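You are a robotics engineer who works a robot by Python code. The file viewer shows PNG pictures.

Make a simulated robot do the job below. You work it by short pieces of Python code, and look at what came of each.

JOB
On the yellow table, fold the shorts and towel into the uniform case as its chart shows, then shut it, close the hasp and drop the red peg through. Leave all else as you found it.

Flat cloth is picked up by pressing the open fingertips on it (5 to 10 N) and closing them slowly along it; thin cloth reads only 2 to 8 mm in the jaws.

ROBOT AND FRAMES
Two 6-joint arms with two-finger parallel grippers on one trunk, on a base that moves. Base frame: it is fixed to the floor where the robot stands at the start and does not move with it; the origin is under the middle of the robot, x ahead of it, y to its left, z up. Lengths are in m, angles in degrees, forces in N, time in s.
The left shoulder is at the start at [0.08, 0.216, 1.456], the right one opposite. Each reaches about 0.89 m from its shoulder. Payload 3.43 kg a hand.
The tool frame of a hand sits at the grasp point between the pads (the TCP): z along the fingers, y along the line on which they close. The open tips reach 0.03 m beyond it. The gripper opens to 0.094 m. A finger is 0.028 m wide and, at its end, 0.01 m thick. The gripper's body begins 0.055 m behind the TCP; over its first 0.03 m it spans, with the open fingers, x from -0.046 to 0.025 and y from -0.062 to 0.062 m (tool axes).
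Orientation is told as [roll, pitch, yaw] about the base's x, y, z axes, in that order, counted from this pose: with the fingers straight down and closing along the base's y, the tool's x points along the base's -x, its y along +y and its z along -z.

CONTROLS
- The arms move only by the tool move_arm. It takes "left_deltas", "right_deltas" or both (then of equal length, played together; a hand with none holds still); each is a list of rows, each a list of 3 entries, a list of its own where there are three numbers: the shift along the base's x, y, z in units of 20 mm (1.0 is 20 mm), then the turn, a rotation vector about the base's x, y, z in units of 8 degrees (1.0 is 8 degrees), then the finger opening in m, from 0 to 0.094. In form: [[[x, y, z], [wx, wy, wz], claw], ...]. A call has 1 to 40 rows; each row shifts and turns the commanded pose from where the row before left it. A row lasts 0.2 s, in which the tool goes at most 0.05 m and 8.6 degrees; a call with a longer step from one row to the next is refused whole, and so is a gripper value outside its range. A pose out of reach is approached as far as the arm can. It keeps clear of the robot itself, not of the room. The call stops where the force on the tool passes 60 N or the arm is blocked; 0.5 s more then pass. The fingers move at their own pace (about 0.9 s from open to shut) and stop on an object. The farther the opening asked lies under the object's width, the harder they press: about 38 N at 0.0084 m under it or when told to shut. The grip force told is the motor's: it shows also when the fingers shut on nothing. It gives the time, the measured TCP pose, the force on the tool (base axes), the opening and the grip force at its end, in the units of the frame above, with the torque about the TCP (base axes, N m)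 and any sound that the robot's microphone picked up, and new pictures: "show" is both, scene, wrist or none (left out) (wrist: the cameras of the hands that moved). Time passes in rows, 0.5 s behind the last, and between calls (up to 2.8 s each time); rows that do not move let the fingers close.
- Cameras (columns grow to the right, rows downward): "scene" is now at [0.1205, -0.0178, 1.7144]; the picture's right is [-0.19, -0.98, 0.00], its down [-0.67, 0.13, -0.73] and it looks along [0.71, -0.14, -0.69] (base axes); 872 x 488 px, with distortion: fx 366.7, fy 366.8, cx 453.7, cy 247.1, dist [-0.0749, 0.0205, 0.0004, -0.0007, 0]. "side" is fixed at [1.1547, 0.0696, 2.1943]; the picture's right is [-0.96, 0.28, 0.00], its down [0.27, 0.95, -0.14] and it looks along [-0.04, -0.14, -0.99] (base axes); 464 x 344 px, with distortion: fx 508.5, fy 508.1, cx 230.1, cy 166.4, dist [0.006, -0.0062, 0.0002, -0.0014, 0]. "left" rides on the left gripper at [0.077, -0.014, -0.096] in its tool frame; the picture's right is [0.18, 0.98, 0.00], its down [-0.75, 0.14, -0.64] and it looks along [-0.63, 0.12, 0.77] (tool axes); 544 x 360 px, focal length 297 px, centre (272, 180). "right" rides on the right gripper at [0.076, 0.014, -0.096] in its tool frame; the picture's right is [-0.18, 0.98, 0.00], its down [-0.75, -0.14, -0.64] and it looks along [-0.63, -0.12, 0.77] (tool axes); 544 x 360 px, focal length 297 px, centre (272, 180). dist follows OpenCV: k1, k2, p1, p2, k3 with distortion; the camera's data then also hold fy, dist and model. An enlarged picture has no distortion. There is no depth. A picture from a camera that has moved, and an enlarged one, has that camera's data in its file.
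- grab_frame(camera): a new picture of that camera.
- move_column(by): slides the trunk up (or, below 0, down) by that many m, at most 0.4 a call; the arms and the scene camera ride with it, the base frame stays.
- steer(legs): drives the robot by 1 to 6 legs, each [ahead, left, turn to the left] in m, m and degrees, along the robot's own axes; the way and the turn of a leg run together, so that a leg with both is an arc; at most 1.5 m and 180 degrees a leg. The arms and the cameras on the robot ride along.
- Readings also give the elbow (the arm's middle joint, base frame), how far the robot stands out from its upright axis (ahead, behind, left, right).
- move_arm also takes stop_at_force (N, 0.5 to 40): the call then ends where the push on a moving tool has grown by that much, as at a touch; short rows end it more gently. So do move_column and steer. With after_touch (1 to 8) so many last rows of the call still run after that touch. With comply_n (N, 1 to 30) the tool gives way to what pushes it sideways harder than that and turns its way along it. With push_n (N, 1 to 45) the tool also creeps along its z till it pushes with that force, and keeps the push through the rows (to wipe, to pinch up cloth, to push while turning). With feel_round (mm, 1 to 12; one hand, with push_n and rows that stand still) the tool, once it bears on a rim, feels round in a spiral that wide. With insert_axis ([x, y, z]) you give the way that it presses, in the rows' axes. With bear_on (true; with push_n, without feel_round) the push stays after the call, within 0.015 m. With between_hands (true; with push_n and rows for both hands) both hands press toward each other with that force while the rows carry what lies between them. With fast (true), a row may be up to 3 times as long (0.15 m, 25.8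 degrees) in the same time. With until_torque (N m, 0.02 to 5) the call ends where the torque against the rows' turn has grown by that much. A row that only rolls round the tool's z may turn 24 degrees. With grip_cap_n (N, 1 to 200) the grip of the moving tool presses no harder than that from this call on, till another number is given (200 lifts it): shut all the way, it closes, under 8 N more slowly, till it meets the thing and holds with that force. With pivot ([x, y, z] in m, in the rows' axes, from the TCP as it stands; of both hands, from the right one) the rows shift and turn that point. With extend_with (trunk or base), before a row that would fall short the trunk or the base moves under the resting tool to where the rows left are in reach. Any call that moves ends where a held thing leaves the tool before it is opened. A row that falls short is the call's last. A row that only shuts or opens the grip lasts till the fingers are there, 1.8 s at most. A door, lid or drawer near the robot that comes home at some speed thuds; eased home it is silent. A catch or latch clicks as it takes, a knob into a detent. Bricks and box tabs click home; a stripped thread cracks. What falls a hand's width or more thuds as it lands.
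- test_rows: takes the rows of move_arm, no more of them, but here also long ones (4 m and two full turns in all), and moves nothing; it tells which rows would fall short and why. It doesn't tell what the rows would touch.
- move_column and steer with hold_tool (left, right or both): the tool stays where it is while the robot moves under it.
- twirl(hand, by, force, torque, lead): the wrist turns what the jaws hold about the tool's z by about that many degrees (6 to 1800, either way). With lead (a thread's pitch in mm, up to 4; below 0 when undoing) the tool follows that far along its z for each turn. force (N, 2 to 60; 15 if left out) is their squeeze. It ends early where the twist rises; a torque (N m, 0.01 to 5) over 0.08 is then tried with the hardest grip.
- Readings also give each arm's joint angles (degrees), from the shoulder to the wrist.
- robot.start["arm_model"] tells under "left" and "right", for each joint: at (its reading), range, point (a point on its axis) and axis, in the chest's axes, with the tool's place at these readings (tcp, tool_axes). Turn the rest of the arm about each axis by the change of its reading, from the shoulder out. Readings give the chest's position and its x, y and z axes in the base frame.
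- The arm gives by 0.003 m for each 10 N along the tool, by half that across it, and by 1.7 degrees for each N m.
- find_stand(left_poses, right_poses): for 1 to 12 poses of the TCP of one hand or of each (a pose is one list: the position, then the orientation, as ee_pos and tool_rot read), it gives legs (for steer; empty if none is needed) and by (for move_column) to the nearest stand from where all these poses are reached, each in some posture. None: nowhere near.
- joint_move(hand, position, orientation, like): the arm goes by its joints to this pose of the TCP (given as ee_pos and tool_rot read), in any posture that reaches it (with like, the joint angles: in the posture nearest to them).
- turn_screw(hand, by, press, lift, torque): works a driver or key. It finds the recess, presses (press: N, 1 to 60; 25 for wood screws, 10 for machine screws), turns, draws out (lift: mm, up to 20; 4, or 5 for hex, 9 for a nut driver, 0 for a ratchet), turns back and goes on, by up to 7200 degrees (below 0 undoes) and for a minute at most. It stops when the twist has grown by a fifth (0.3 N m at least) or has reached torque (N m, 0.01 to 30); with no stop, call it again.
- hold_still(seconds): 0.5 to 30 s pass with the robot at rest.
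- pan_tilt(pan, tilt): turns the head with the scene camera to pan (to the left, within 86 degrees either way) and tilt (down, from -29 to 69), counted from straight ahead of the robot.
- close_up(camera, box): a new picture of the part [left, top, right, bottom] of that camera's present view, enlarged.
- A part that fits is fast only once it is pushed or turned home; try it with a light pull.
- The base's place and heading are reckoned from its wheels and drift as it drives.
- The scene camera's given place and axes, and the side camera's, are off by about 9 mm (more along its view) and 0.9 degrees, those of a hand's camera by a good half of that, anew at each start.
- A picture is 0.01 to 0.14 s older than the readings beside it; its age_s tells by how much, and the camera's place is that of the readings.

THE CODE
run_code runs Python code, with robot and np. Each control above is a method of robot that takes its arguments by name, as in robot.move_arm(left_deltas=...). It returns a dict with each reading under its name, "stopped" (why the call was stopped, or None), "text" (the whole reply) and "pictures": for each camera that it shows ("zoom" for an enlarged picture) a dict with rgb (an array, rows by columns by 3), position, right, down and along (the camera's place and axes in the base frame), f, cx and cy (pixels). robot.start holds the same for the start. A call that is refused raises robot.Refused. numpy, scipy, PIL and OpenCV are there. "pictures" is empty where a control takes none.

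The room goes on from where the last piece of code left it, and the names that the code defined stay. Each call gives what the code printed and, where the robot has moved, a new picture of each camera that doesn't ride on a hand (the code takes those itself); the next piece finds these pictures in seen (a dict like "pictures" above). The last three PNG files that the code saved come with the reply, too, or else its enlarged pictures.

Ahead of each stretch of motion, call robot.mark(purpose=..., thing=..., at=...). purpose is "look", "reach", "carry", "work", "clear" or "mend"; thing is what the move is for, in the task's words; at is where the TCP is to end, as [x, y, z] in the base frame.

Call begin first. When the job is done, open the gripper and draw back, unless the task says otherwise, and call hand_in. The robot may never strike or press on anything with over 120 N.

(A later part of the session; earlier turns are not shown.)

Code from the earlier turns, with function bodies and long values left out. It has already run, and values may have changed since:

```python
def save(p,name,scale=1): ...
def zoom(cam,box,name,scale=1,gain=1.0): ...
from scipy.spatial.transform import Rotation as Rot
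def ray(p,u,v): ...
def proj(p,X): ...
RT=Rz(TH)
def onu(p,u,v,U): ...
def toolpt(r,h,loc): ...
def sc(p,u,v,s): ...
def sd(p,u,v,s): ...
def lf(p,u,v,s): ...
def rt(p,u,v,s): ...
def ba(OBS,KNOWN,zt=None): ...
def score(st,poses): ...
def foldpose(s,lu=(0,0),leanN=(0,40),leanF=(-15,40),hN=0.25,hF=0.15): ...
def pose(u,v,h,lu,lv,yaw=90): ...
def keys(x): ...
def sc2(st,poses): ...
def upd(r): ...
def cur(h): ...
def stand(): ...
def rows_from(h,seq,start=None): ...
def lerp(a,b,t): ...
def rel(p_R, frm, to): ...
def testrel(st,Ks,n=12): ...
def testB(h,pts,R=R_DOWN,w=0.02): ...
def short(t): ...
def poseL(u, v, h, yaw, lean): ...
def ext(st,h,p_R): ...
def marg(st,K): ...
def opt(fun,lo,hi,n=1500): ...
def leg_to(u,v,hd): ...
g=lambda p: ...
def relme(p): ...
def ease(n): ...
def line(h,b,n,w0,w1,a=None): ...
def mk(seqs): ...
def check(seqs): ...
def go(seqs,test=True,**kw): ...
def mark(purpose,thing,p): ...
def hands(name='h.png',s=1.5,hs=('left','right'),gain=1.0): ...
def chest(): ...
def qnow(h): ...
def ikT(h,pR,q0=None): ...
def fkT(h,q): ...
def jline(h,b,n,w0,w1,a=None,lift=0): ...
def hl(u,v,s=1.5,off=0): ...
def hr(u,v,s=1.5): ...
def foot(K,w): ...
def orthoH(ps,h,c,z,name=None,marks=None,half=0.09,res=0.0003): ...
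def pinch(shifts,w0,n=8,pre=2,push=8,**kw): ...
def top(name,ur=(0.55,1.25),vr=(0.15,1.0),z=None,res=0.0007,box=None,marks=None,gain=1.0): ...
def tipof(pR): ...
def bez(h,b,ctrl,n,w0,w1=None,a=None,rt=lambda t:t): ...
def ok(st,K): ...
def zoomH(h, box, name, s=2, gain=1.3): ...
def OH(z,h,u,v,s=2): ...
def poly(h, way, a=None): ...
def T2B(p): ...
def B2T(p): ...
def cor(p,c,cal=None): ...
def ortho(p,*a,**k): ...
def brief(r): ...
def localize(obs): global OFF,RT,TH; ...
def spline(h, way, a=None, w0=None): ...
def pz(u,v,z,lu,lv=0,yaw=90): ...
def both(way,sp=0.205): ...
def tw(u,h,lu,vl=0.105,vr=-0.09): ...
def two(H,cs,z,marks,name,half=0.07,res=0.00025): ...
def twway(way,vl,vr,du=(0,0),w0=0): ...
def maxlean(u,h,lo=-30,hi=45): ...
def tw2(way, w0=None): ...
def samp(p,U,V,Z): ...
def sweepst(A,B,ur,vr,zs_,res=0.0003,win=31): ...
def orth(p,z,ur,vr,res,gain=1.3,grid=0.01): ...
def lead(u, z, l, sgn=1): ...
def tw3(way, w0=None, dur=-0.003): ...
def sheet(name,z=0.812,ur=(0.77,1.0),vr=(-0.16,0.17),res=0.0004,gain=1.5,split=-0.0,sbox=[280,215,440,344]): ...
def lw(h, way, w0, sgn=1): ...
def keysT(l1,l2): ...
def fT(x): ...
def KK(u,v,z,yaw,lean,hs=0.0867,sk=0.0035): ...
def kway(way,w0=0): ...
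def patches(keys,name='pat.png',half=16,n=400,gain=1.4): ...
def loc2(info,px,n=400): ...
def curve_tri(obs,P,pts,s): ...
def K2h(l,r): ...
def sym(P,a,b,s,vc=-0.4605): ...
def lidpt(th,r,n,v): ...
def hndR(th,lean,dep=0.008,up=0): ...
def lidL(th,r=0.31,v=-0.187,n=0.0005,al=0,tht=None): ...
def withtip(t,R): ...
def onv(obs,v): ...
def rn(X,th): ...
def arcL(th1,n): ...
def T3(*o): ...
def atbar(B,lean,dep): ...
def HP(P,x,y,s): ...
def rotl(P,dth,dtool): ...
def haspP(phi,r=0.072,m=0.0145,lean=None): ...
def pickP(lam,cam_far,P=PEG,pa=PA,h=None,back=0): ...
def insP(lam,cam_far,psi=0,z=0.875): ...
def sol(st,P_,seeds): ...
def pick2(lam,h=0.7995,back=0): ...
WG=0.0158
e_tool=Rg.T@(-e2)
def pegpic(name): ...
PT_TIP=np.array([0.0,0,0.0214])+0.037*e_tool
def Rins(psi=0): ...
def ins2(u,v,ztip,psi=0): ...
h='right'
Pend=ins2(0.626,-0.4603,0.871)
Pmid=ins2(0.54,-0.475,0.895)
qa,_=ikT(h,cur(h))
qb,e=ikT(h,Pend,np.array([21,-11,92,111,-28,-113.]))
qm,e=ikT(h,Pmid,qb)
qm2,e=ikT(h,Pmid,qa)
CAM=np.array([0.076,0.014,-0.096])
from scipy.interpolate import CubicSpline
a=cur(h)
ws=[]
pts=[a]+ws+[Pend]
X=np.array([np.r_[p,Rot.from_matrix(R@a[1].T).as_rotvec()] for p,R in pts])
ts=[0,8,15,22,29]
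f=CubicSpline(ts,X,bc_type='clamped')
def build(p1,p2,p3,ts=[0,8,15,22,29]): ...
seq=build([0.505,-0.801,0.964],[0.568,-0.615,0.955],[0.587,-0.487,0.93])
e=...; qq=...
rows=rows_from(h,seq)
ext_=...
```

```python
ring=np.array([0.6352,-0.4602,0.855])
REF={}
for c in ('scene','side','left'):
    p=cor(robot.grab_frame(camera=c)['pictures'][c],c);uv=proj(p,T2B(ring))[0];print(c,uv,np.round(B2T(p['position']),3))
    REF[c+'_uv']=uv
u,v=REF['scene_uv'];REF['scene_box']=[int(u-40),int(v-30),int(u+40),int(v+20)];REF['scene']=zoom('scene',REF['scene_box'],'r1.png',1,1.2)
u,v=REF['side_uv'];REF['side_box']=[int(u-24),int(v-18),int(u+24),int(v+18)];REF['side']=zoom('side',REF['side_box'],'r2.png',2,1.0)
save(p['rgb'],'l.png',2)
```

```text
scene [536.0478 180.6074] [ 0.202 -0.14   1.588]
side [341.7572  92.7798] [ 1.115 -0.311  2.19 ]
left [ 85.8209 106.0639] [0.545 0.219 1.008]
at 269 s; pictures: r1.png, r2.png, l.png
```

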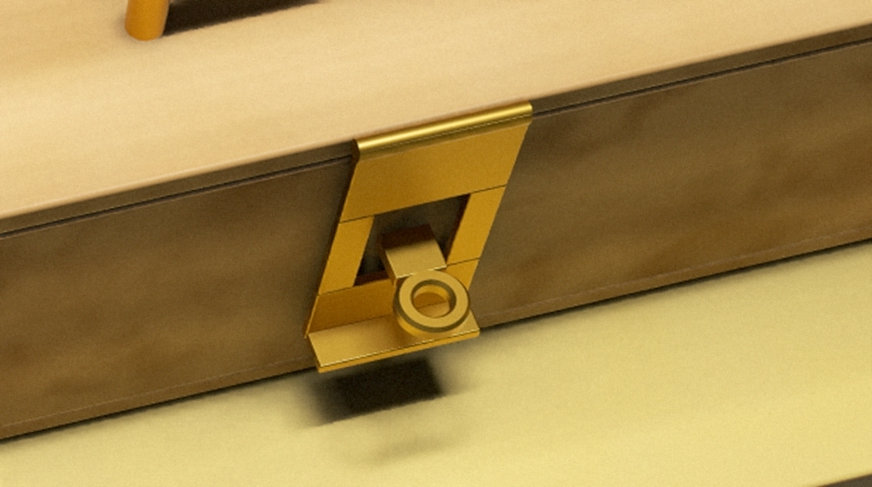

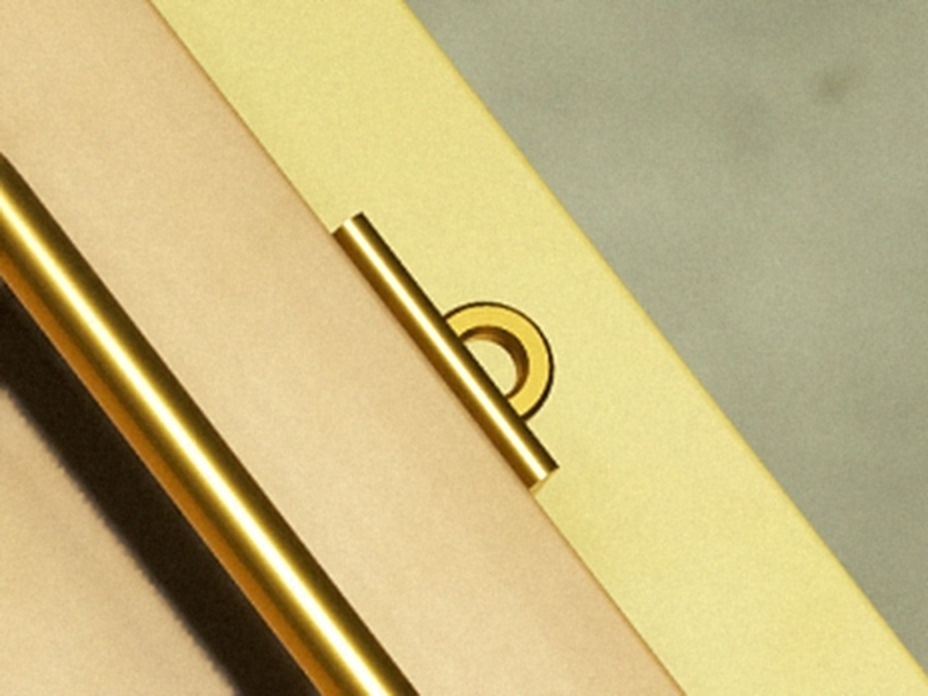

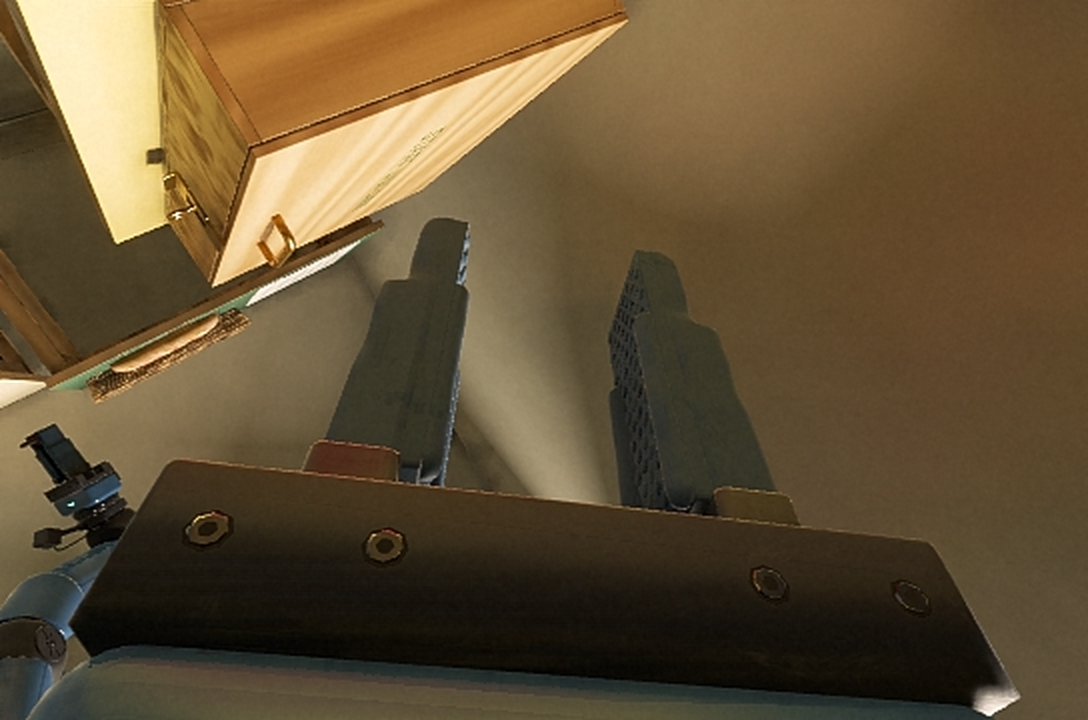

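```python
u,v=REF['left_uv'];REF['left_box']=[int(u-24),int(v-16),int(u+24),int(v+16)];REF['left']=robot.close_up(camera='left',box=REF['left_box'])['pictures']['zoom']
mark('carry','red peg',Pend[0])
r=go({'right':seq})
def views(tag=''):
    V={}
    z=robot.close_up(camera='left',box=REF['left_box'])['pictures']['zoom'];V['left']=z
    rgb=(255*(z['rgb']/255.)**(1/1.3)).astype(np.uint8)[::-1,::-1];save(np.ascontiguousarray(rgb),'vl.png',2)
    V['scene']=zoom('scene',REF['scene_box'],'vs.png',1,1.2)
    V['right']=zoomH('right',[180,90,360,240],'vr.png',2,1.5)
    p,R=cur('right');print('peg tip (model)',np.round(p+R@PT_TIP,4),'axis',np.round(R@e_tool,3))
    return V
V1=views()
```

```text
t=274.9 stop=None stand=[ 0.099 -0.119 -5.624  1.35 ]
 left tip=[0.6267 0.0927 1.0252] z=[ 0.69 -0.62 -0.37] F=[0.1 3.2 0.6] w=0.0395 g=0.1 q=[ 35.  -4. 124.  62. -86. -95.]
 right tip=[ 0.6354 -0.4607  0.9078] z=[1.   0.   0.03] F=[-1.8  2.8  1.9] w=0.0172 g=7.7 q=[  21.  -12.   92.  111.  -29. -113.] 
peg tip (model) [ 0.627  -0.4607  0.8705] axis [ 0.003  0.    -1.   ]
at 275 s; pictures: scene, side, vl.png, vs.png, vr.png
```

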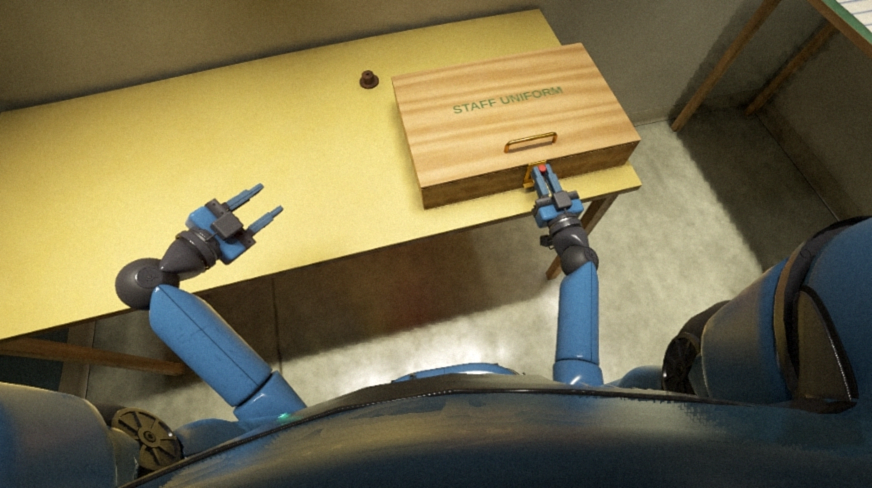

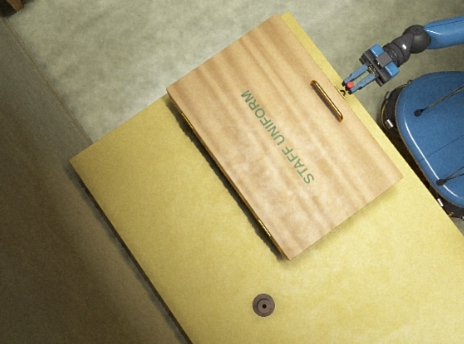

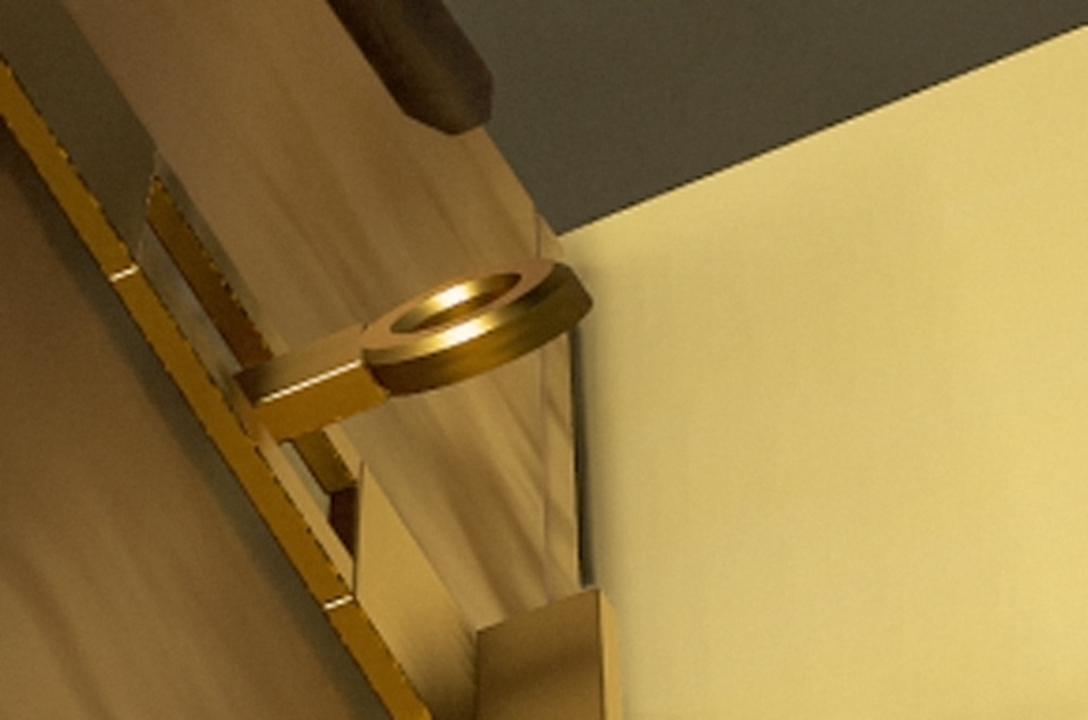

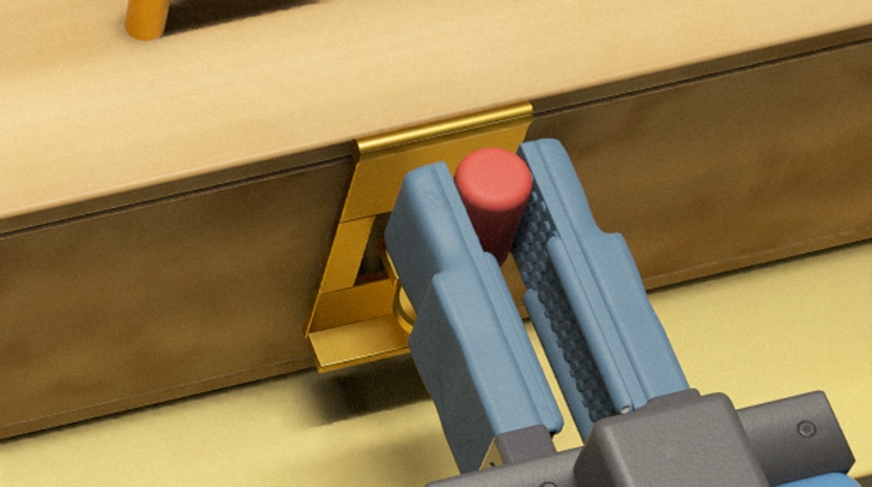

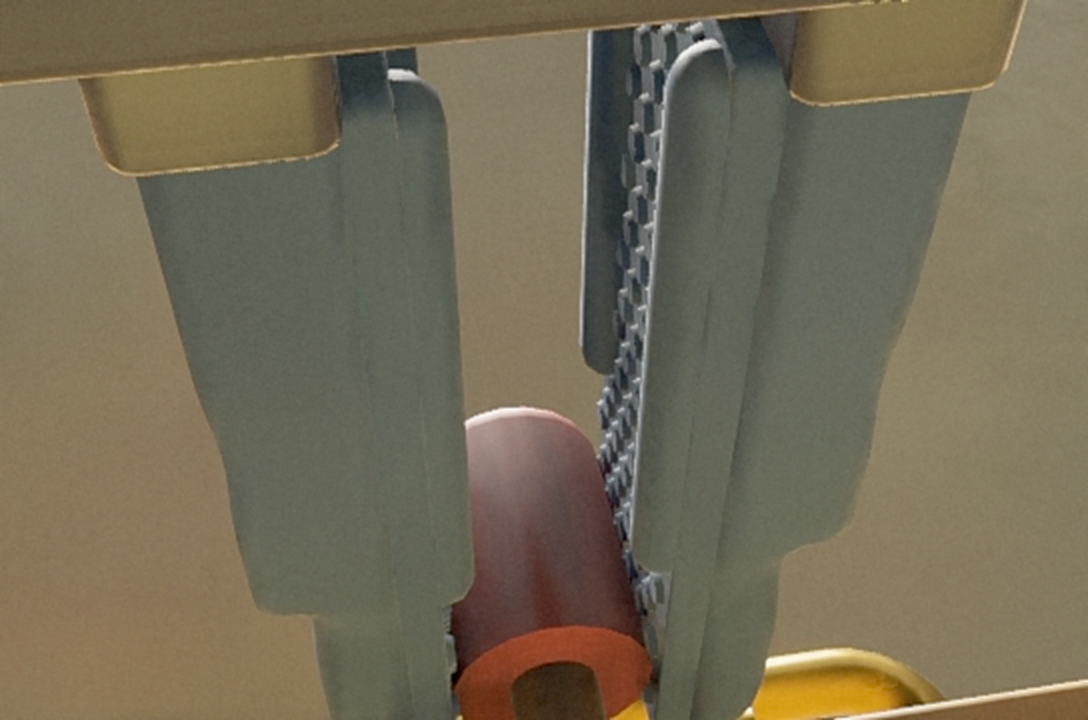

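```python
pr=cor(robot.grab_frame(camera='right')['pictures']['right'],'right');uv=proj(pr,T2B(ring))[0];print(544-uv[0],360-uv[1])
RB=[210,235,375,345]
V1['right']=zoomH('right',RB,'vr.png',2,1.3)
```

```text
292.04846624502045 331.069400615826
at 275 s; pictures: vr.png
```

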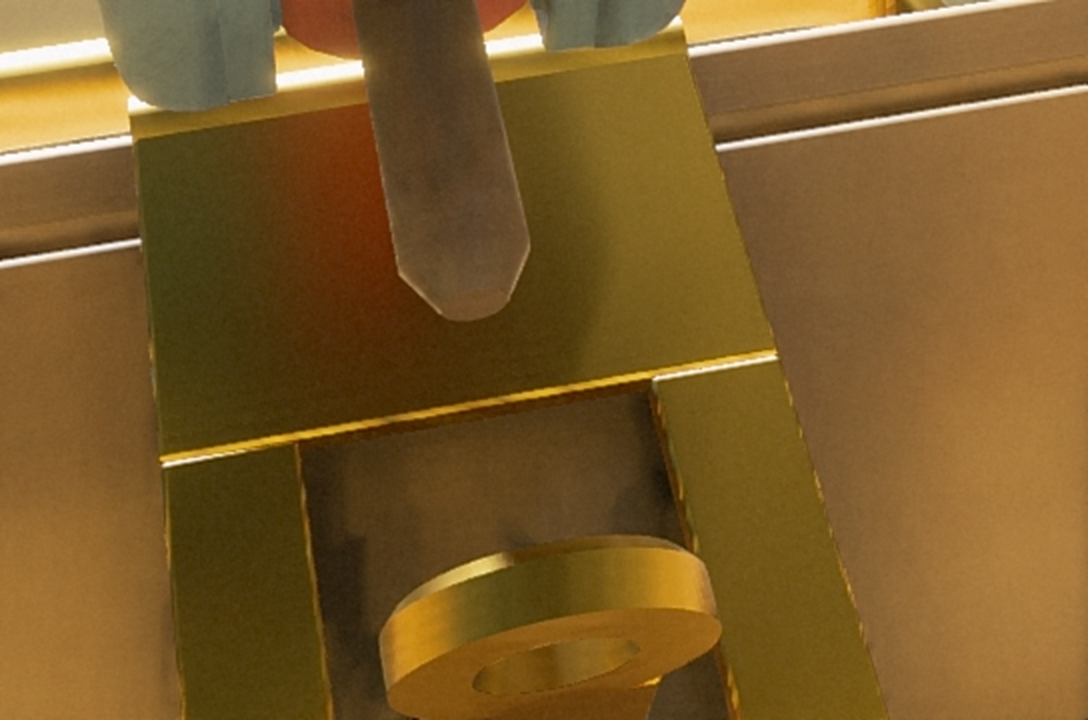

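```python
tipX,e1=T3(OH(V1['left'],'left',472,127),OH(V1['right'],'right',474,306));print('tip',tipX,e1)
rb,e2=T3(OH(V1['left'],'left',483,346),OH(V1['right'],'right',556,666));print('ring bottom',rb,e2)
def onax(o_,ax,val):
    o,d=ray(*o_);o=B2T(o);d=RT.T@d;return np.round(o+d*(val-o[ax])/d[ax],4)
print('left: tip',onax(OH(V1['left'],'left',472,127),1,-0.4607),'ring top',onax(OH(V1['left'],'left',456,303),1,-0.4602))
for uu in (0.625,0.627,0.629): print('right: tip',onax(OH(V1['right'],'right',474,306),0,uu))
for uu in (0.633,0.635,0.637): print('right: ring bottom',onax(OH(V1['right'],'right',556,666),0,uu), 'hole w',np.linalg.norm(onax(OH(V1['right'],'right',473,683),0,uu)-onax(OH(V1['right'],'right',640,649),0,uu)))
print('left peg axis',onax(OH(V1['left'],'left',385,0),1,-0.4607),onax(OH(V1['left'],'left',448,95),1,-0.4607))
```

```text
tip [ 0.6291 -0.4601  0.8726] [0.0011, 0.0011]
ring bottom [ 0.6385 -0.4614  0.855 ] [0.0014, 0.0014]
left: tip [ 0.6287 -0.4607  0.8735] ring top [ 0.6378 -0.4602  0.8608]
right: tip [ 0.625  -0.4594  0.8699]
right: tip [ 0.627  -0.4596  0.8707]
right: tip [ 0.629  -0.4598  0.8715]
right: ring bottom [ 0.633  -0.4604  0.8524] hole w 0.009400531899844838
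right: ring bottom [ 0.635  -0.4606  0.8528] hole w 0.009600520819205588
right: ring bottom [ 0.637  -0.4608  0.8533] hole w 0.009800510190801269
left peg axis [ 0.6288 -0.4607  0.8858] [ 0.6289 -0.4607  0.8767]
at 275 s; pictures: none, as the robot has not moved
```

```python
p0,R0=cur('right');Rg=Pend[1]
tip0=p0+R0@PT_TIP
tgt=tip0+[0.009,-0.001,-0.0105]
P1=(tgt-Rg@PT_TIP,Rg)
mark('carry','red peg',P1[0])
s=[(p0+(P1[0]-p0)*np.array([a_,a_,b_]),Rg,WG) for a_,b_ in ((0.3,0.1),(0.7,0.35),(0.95,0.7),(1,1))]
r=go({'right':s})
def views():
    V={}
    z=robot.close_up(camera='left',box=REF['left_box'])['pictures']['zoom'];V['left']=z
    rgb=(255*(z['rgb']/255.)**(1/1.3)).astype(np.uint8)[::-1,::-1];save(np.ascontiguousarray(rgb),'vl.png',2)
    V['right']=zoomH('right',[210,215,375,325],'vr.png',2,1.3)
    p,R=cur('right');print('peg tip (model)',np.round(p+R@PT_TIP,4),'axis',np.round(R@e_tool,3))
    return V
V2=views()
```

```text
t=276.0 stop=None stand=[ 0.099 -0.119 -5.624  1.351]
 left tip=[0.6267 0.0927 1.0252] z=[ 0.69 -0.62 -0.37] F=[0.2 3.2 0.6] w=0.0395 g=0.1 q=[ 35.  -4. 124.  62. -86. -95.]
 right tip=[ 0.6443 -0.4617  0.8976] z=[1.   0.   0.02] F=[-2.5  3.6  1.6] w=0.0172 g=7.7 q=[  20.  -10.   89.  113.  -29. -115.] 
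peg tip (model) [ 0.6356 -0.4616  0.8604] axis [-0.004  0.003 -1.   ]
at 276 s; pictures: scene, side, vl.png, vr.png
```

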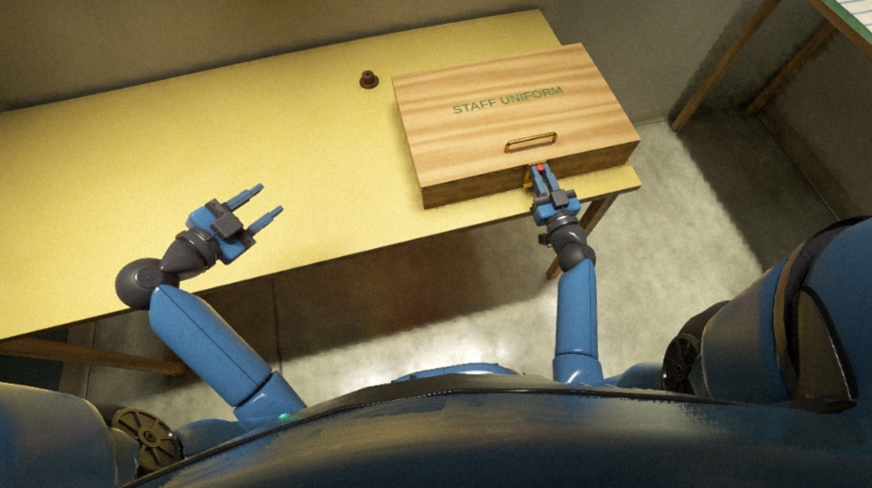

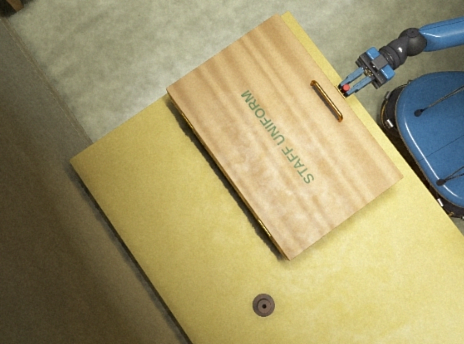

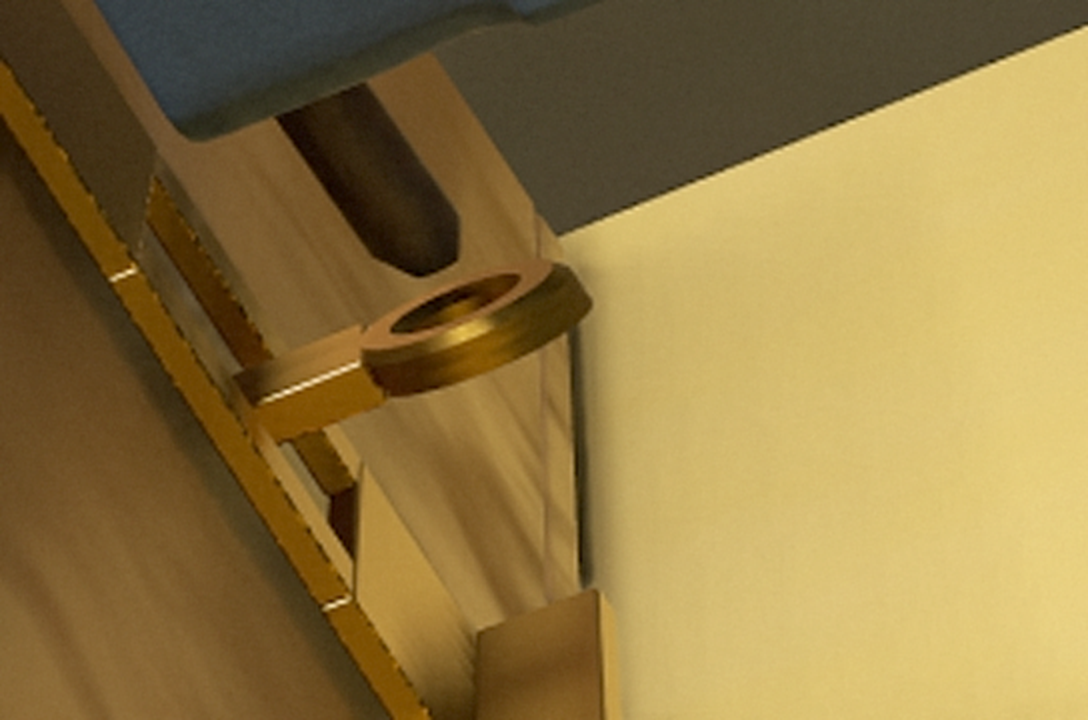

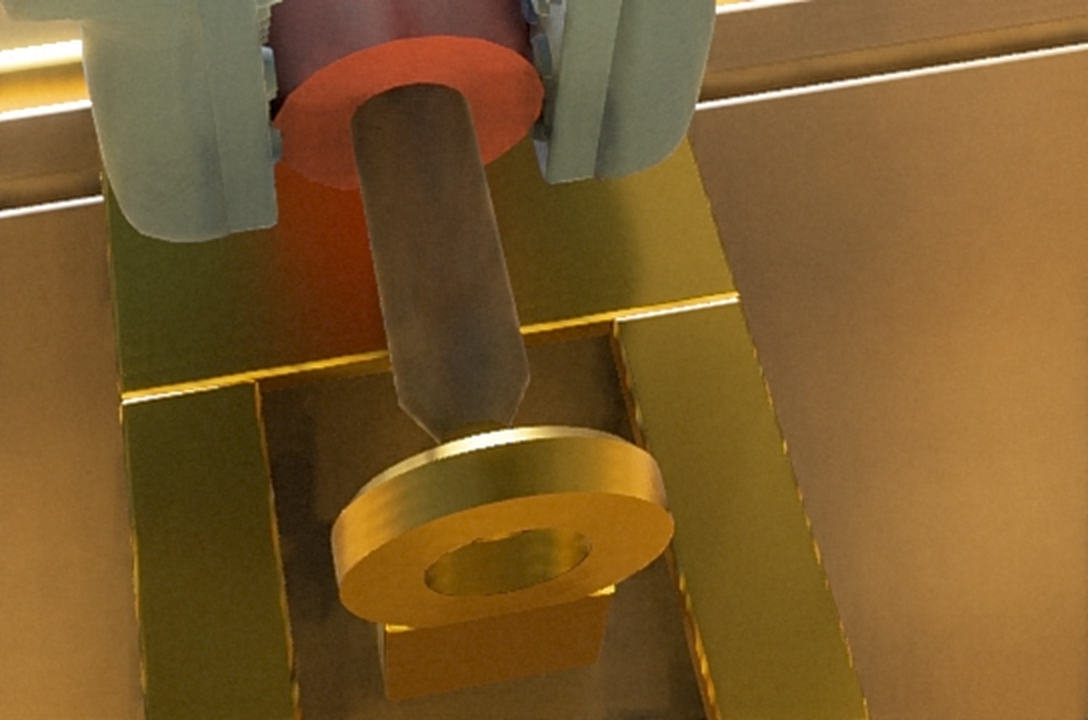

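```python
p0,R0=cur('right')
P2=(P1[0]+[0.0002,0,-0.0220],Rg)
mark('work','red peg',P2[0])
r=go({'right':line('right',P2,6,WG,WG)},stop_at_force=7)
V3=views()
```

```text
t=277.6 stop=None stand=[ 0.099 -0.119 -5.624  1.351]
 left tip=[0.6267 0.0927 1.0252] z=[ 0.69 -0.62 -0.37] F=[0.2 3.2 0.6] w=0.0395 g=0.1 q=[ 35.  -4. 124.  62. -86. -95.]
 right tip=[ 0.6447 -0.4617  0.8753] z=[ 1.   -0.01  0.02] F=[-2.4  3.4 -0.2] w=0.0172 g=8.2 q=[  20.   -9.   84.  121.  -30. -124.] 
peg tip (model) [ 0.636  -0.4616  0.8381] axis [-0.004  0.001 -1.   ]
at 278 s; pictures: scene, side, vl.png, vr.png
```

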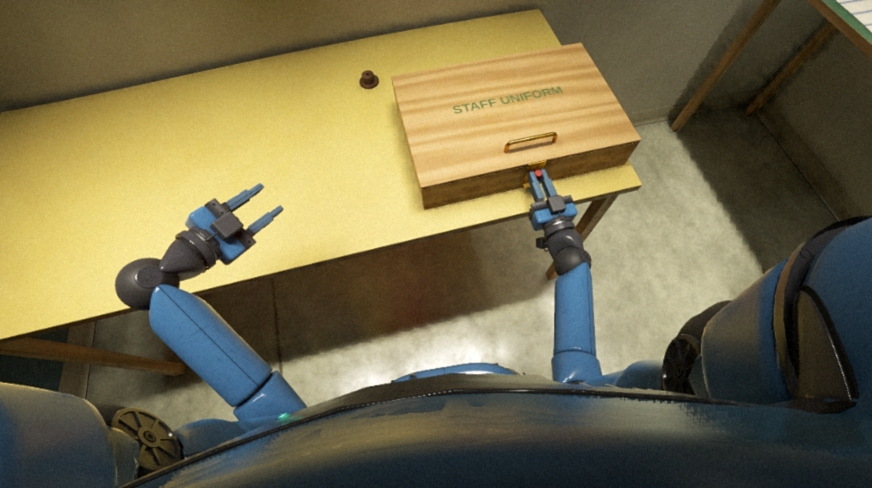

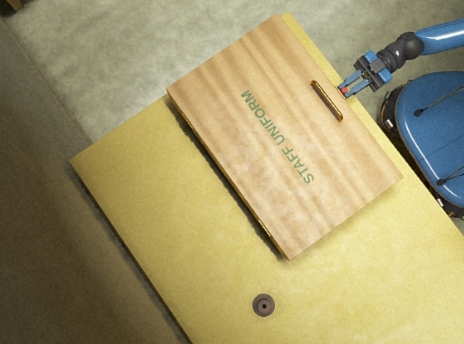

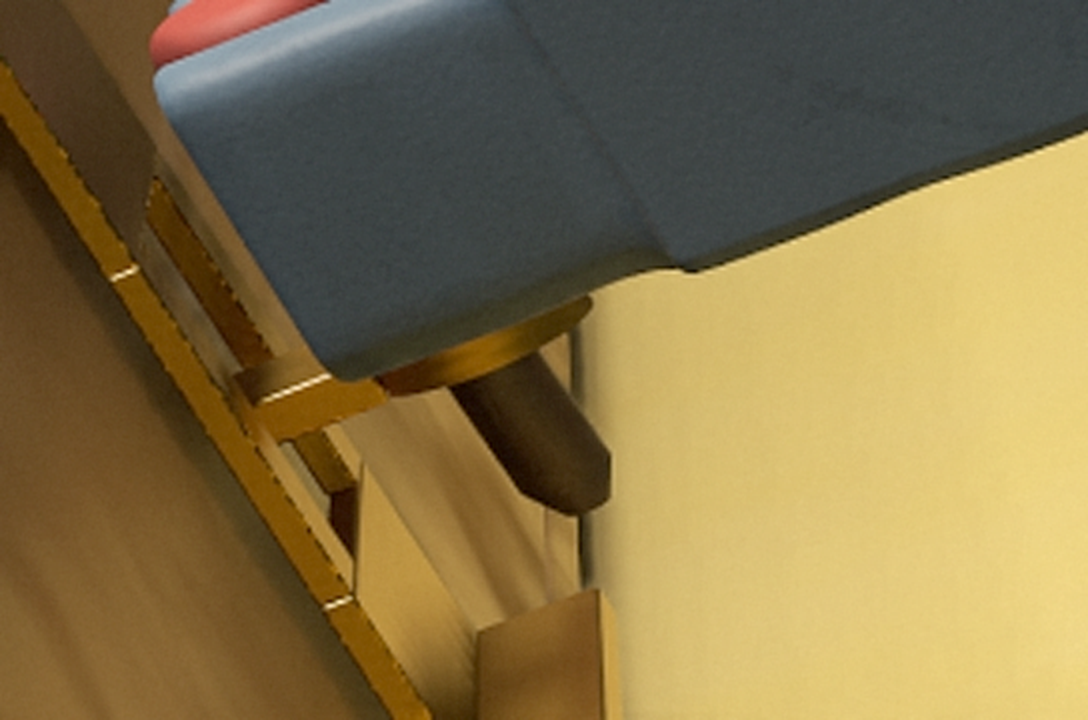

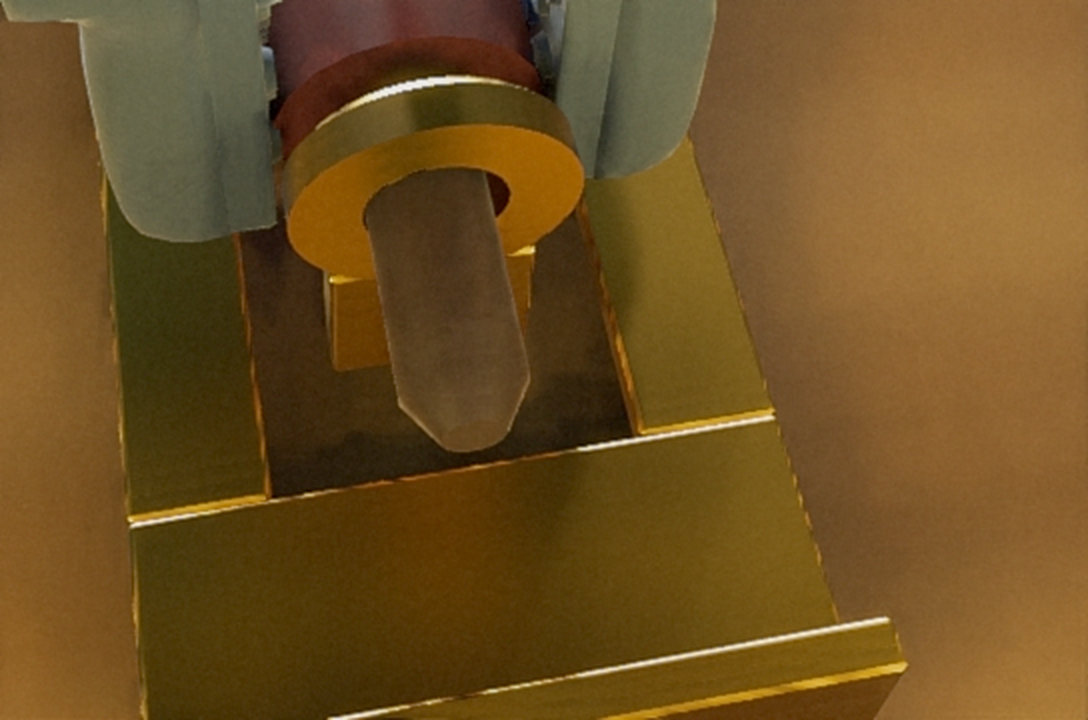

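```python
p0,R0=cur('right')
A=(P2[0]+[-0.04,0,0.006],Rg)
ok=False
for endp,Rend in (([0.51,-0.56,0.96],lerp((p0,Rg),ws[1],0.6)[1]),([0.52,-0.59,0.96],ws[1][1]),([0.54,-0.612,0.96],ws[1][1])):
    E=(np.array(endp),Rend)
    s=[(P2[0],Rg,0.034)]*3+spline('right',[(A,4,0.04),(E,7,0.07)],a=P2,w0=0.034)
    ok=check({'right':s})
    print(endp,ok)
    if ok: break
for p,R,w in s: print(np.round(p+0.03*R[:,2],4),round(w,3))
```

```text
right hand would fall short: row 10, 11, 12, 13, 14 (row 10: the arm would meet the robot's body; short by 0.006 m and 1.0 degrees; another posture of the arm reaches the last pose; with extend_with the robot looks for a place from which the rows are in reach)
[0.51, -0.56, 0.96] False
right hand would fall short: row 11, 12, 13, 14 (row 11: the arm would meet the robot's body; short by 0.025 m and 4.0 degrees; another posture of the arm reaches the last pose; with extend_with the robot looks for a place from which the rows are in reach)
[0.52, -0.59, 0.96] False
[0.54, -0.612, 0.96] True
[ 0.6448 -0.4617  0.8753] 0.034
[ 0.6448 -0.4617  0.8753] 0.034
[ 0.6448 -0.4617  0.8753] 0.034
[ 0.6333 -0.4617  0.8757] 0.036
[ 0.6225 -0.4617  0.877 ] 0.037
[ 0.6128 -0.4617  0.879 ] 0.038
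[ 0.6048 -0.4617  0.8813] 0.04
[ 0.5978 -0.4656  0.885 ] 0.044
[ 0.5911 -0.4767  0.8911] 0.049
[ 0.5849 -0.4942  0.8994] 0.053
[ 0.5793 -0.517   0.9096] 0.057
[ 0.5745 -0.5442  0.9215] 0.061
[ 0.5706 -0.5749  0.9347] 0.066
[ 0.5677 -0.6082  0.9492] 0.07
at 278 s; pictures: scene, side
```

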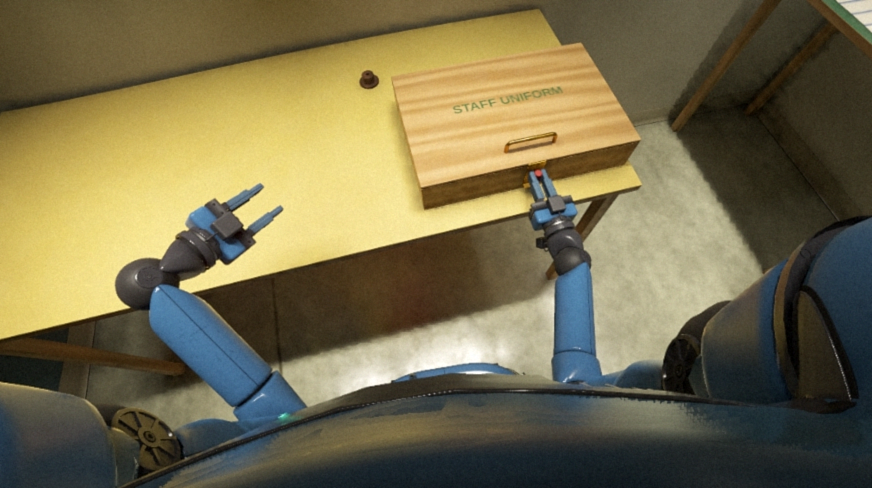

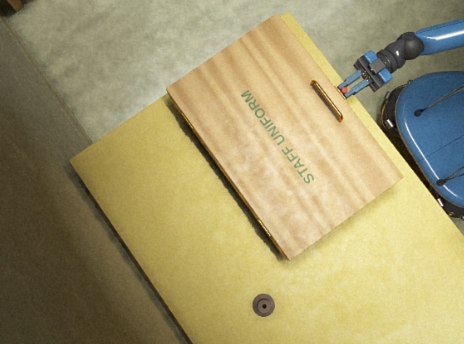

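```python
for endp in ([0.52,-0.66,1.0],[0.53,-0.65,0.99],[0.54,-0.612,0.96]):
    E=(np.array(endp),ws[1][1]);E0=lerp(A,E,0.95)
    s=[(P2[0],Rg,0.034)]*3+spline('right',[(A,4,0.04),(E0,8,0.07),(E,2,0.07)],a=P2,w0=0.034)
    rows=rows_from('right',s);ms=max(np.linalg.norm(r_[0]) for r_ in rows)*0.02
    ok=ms<0.05 and check({'right':s});print(endp,ok,ms)
    if ok: break
assert ok
mark('clear','red peg',E[0])
r=go({'right':s})
print(r.get('heard'))
z=robot.close_up(camera='left',box=[REF['left_box'][0]-12,REF['left_box'][1]-6,REF['left_box'][2]+12,REF['left_box'][3]+10])['pictures']['zoom']
rgb=(255*(z['rgb']/255.)**(1/1.3)).astype(np.uint8)[::-1,::-1];save(np.ascontiguousarray(rgb),'vl.png',2)
zoom('scene',REF['scene_box'],'vs.png',1,1.2)
zoom('scene',[340,20,680,230],'vs2.png',1,1.1);
```

```text
[0.52, -0.66, 1.0] True 0.03913669945880692
t=281.3 stop=None stand=[ 0.099 -0.119 -5.724  1.351]
 left tip=[0.6267 0.0926 1.0252] z=[ 0.69 -0.62 -0.37] F=[0.2 3.2 0.6] w=0.0395 g=0.0 q=[ 35.  -4. 124.  62. -86. -95.]
 right tip=[ 0.5476 -0.6562  0.9888] z=[ 0.93  0.13 -0.36] F=[-2.1  3.5  0.7] w=0.0701 g=0.1 q=[ 58.   6. 105.  64. -81. -64.] 
None
at 281 s; pictures: scene, side, vl.png, vs.png, vs2.png
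```

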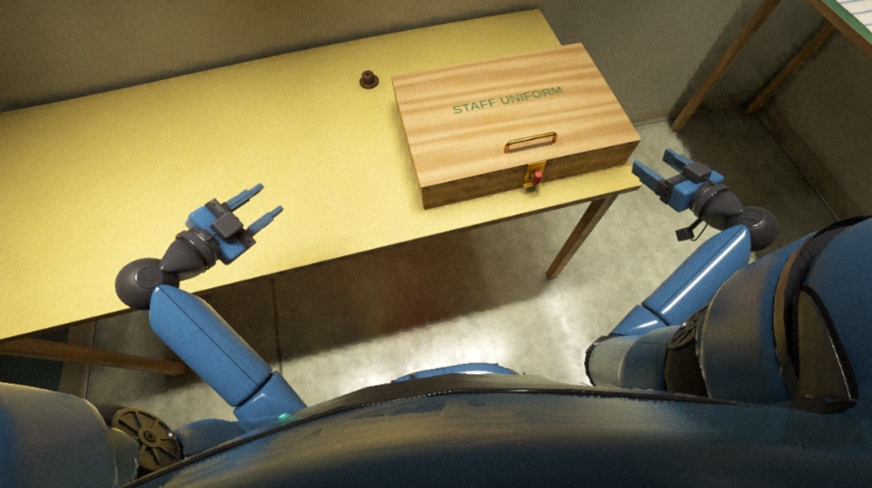

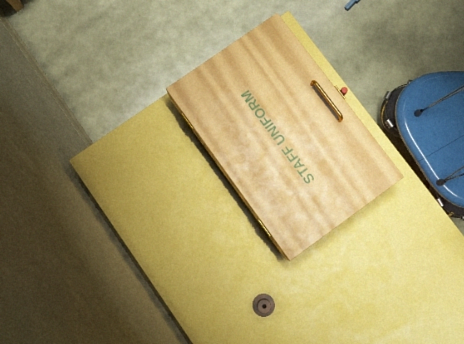

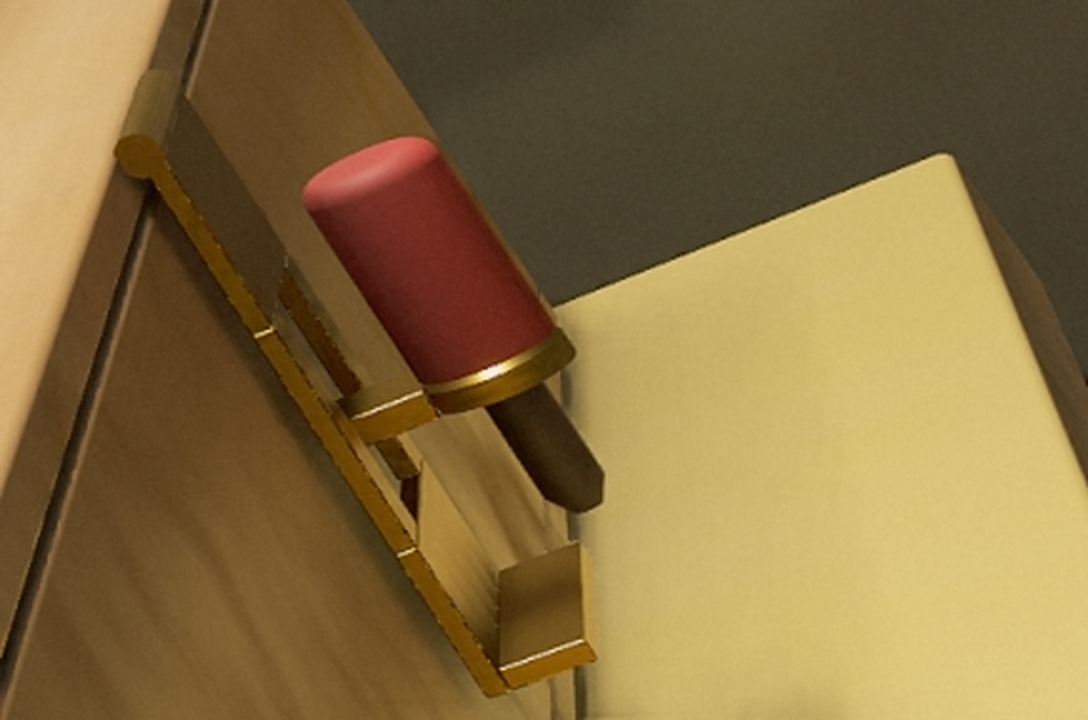

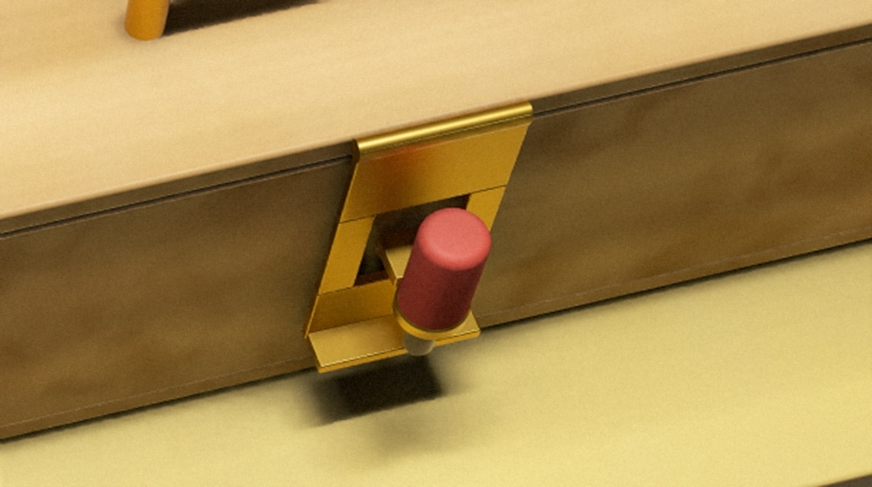

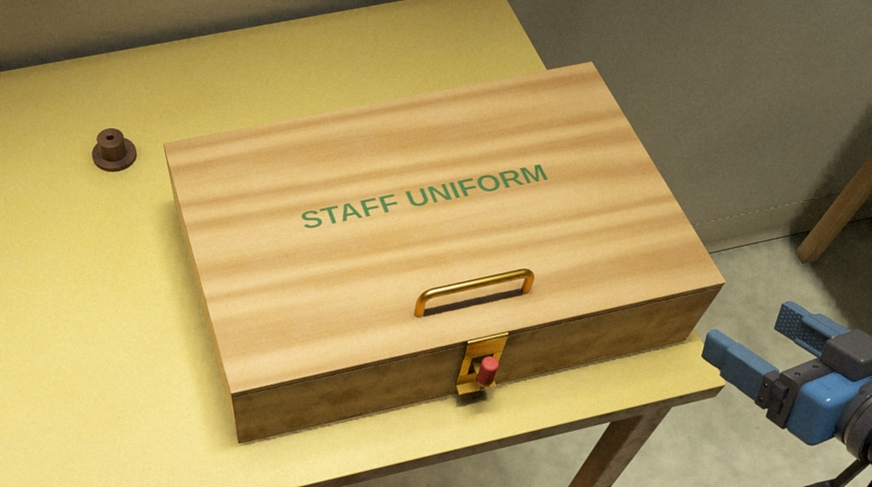

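Request:
hand_in()

```text
Handed in.
```

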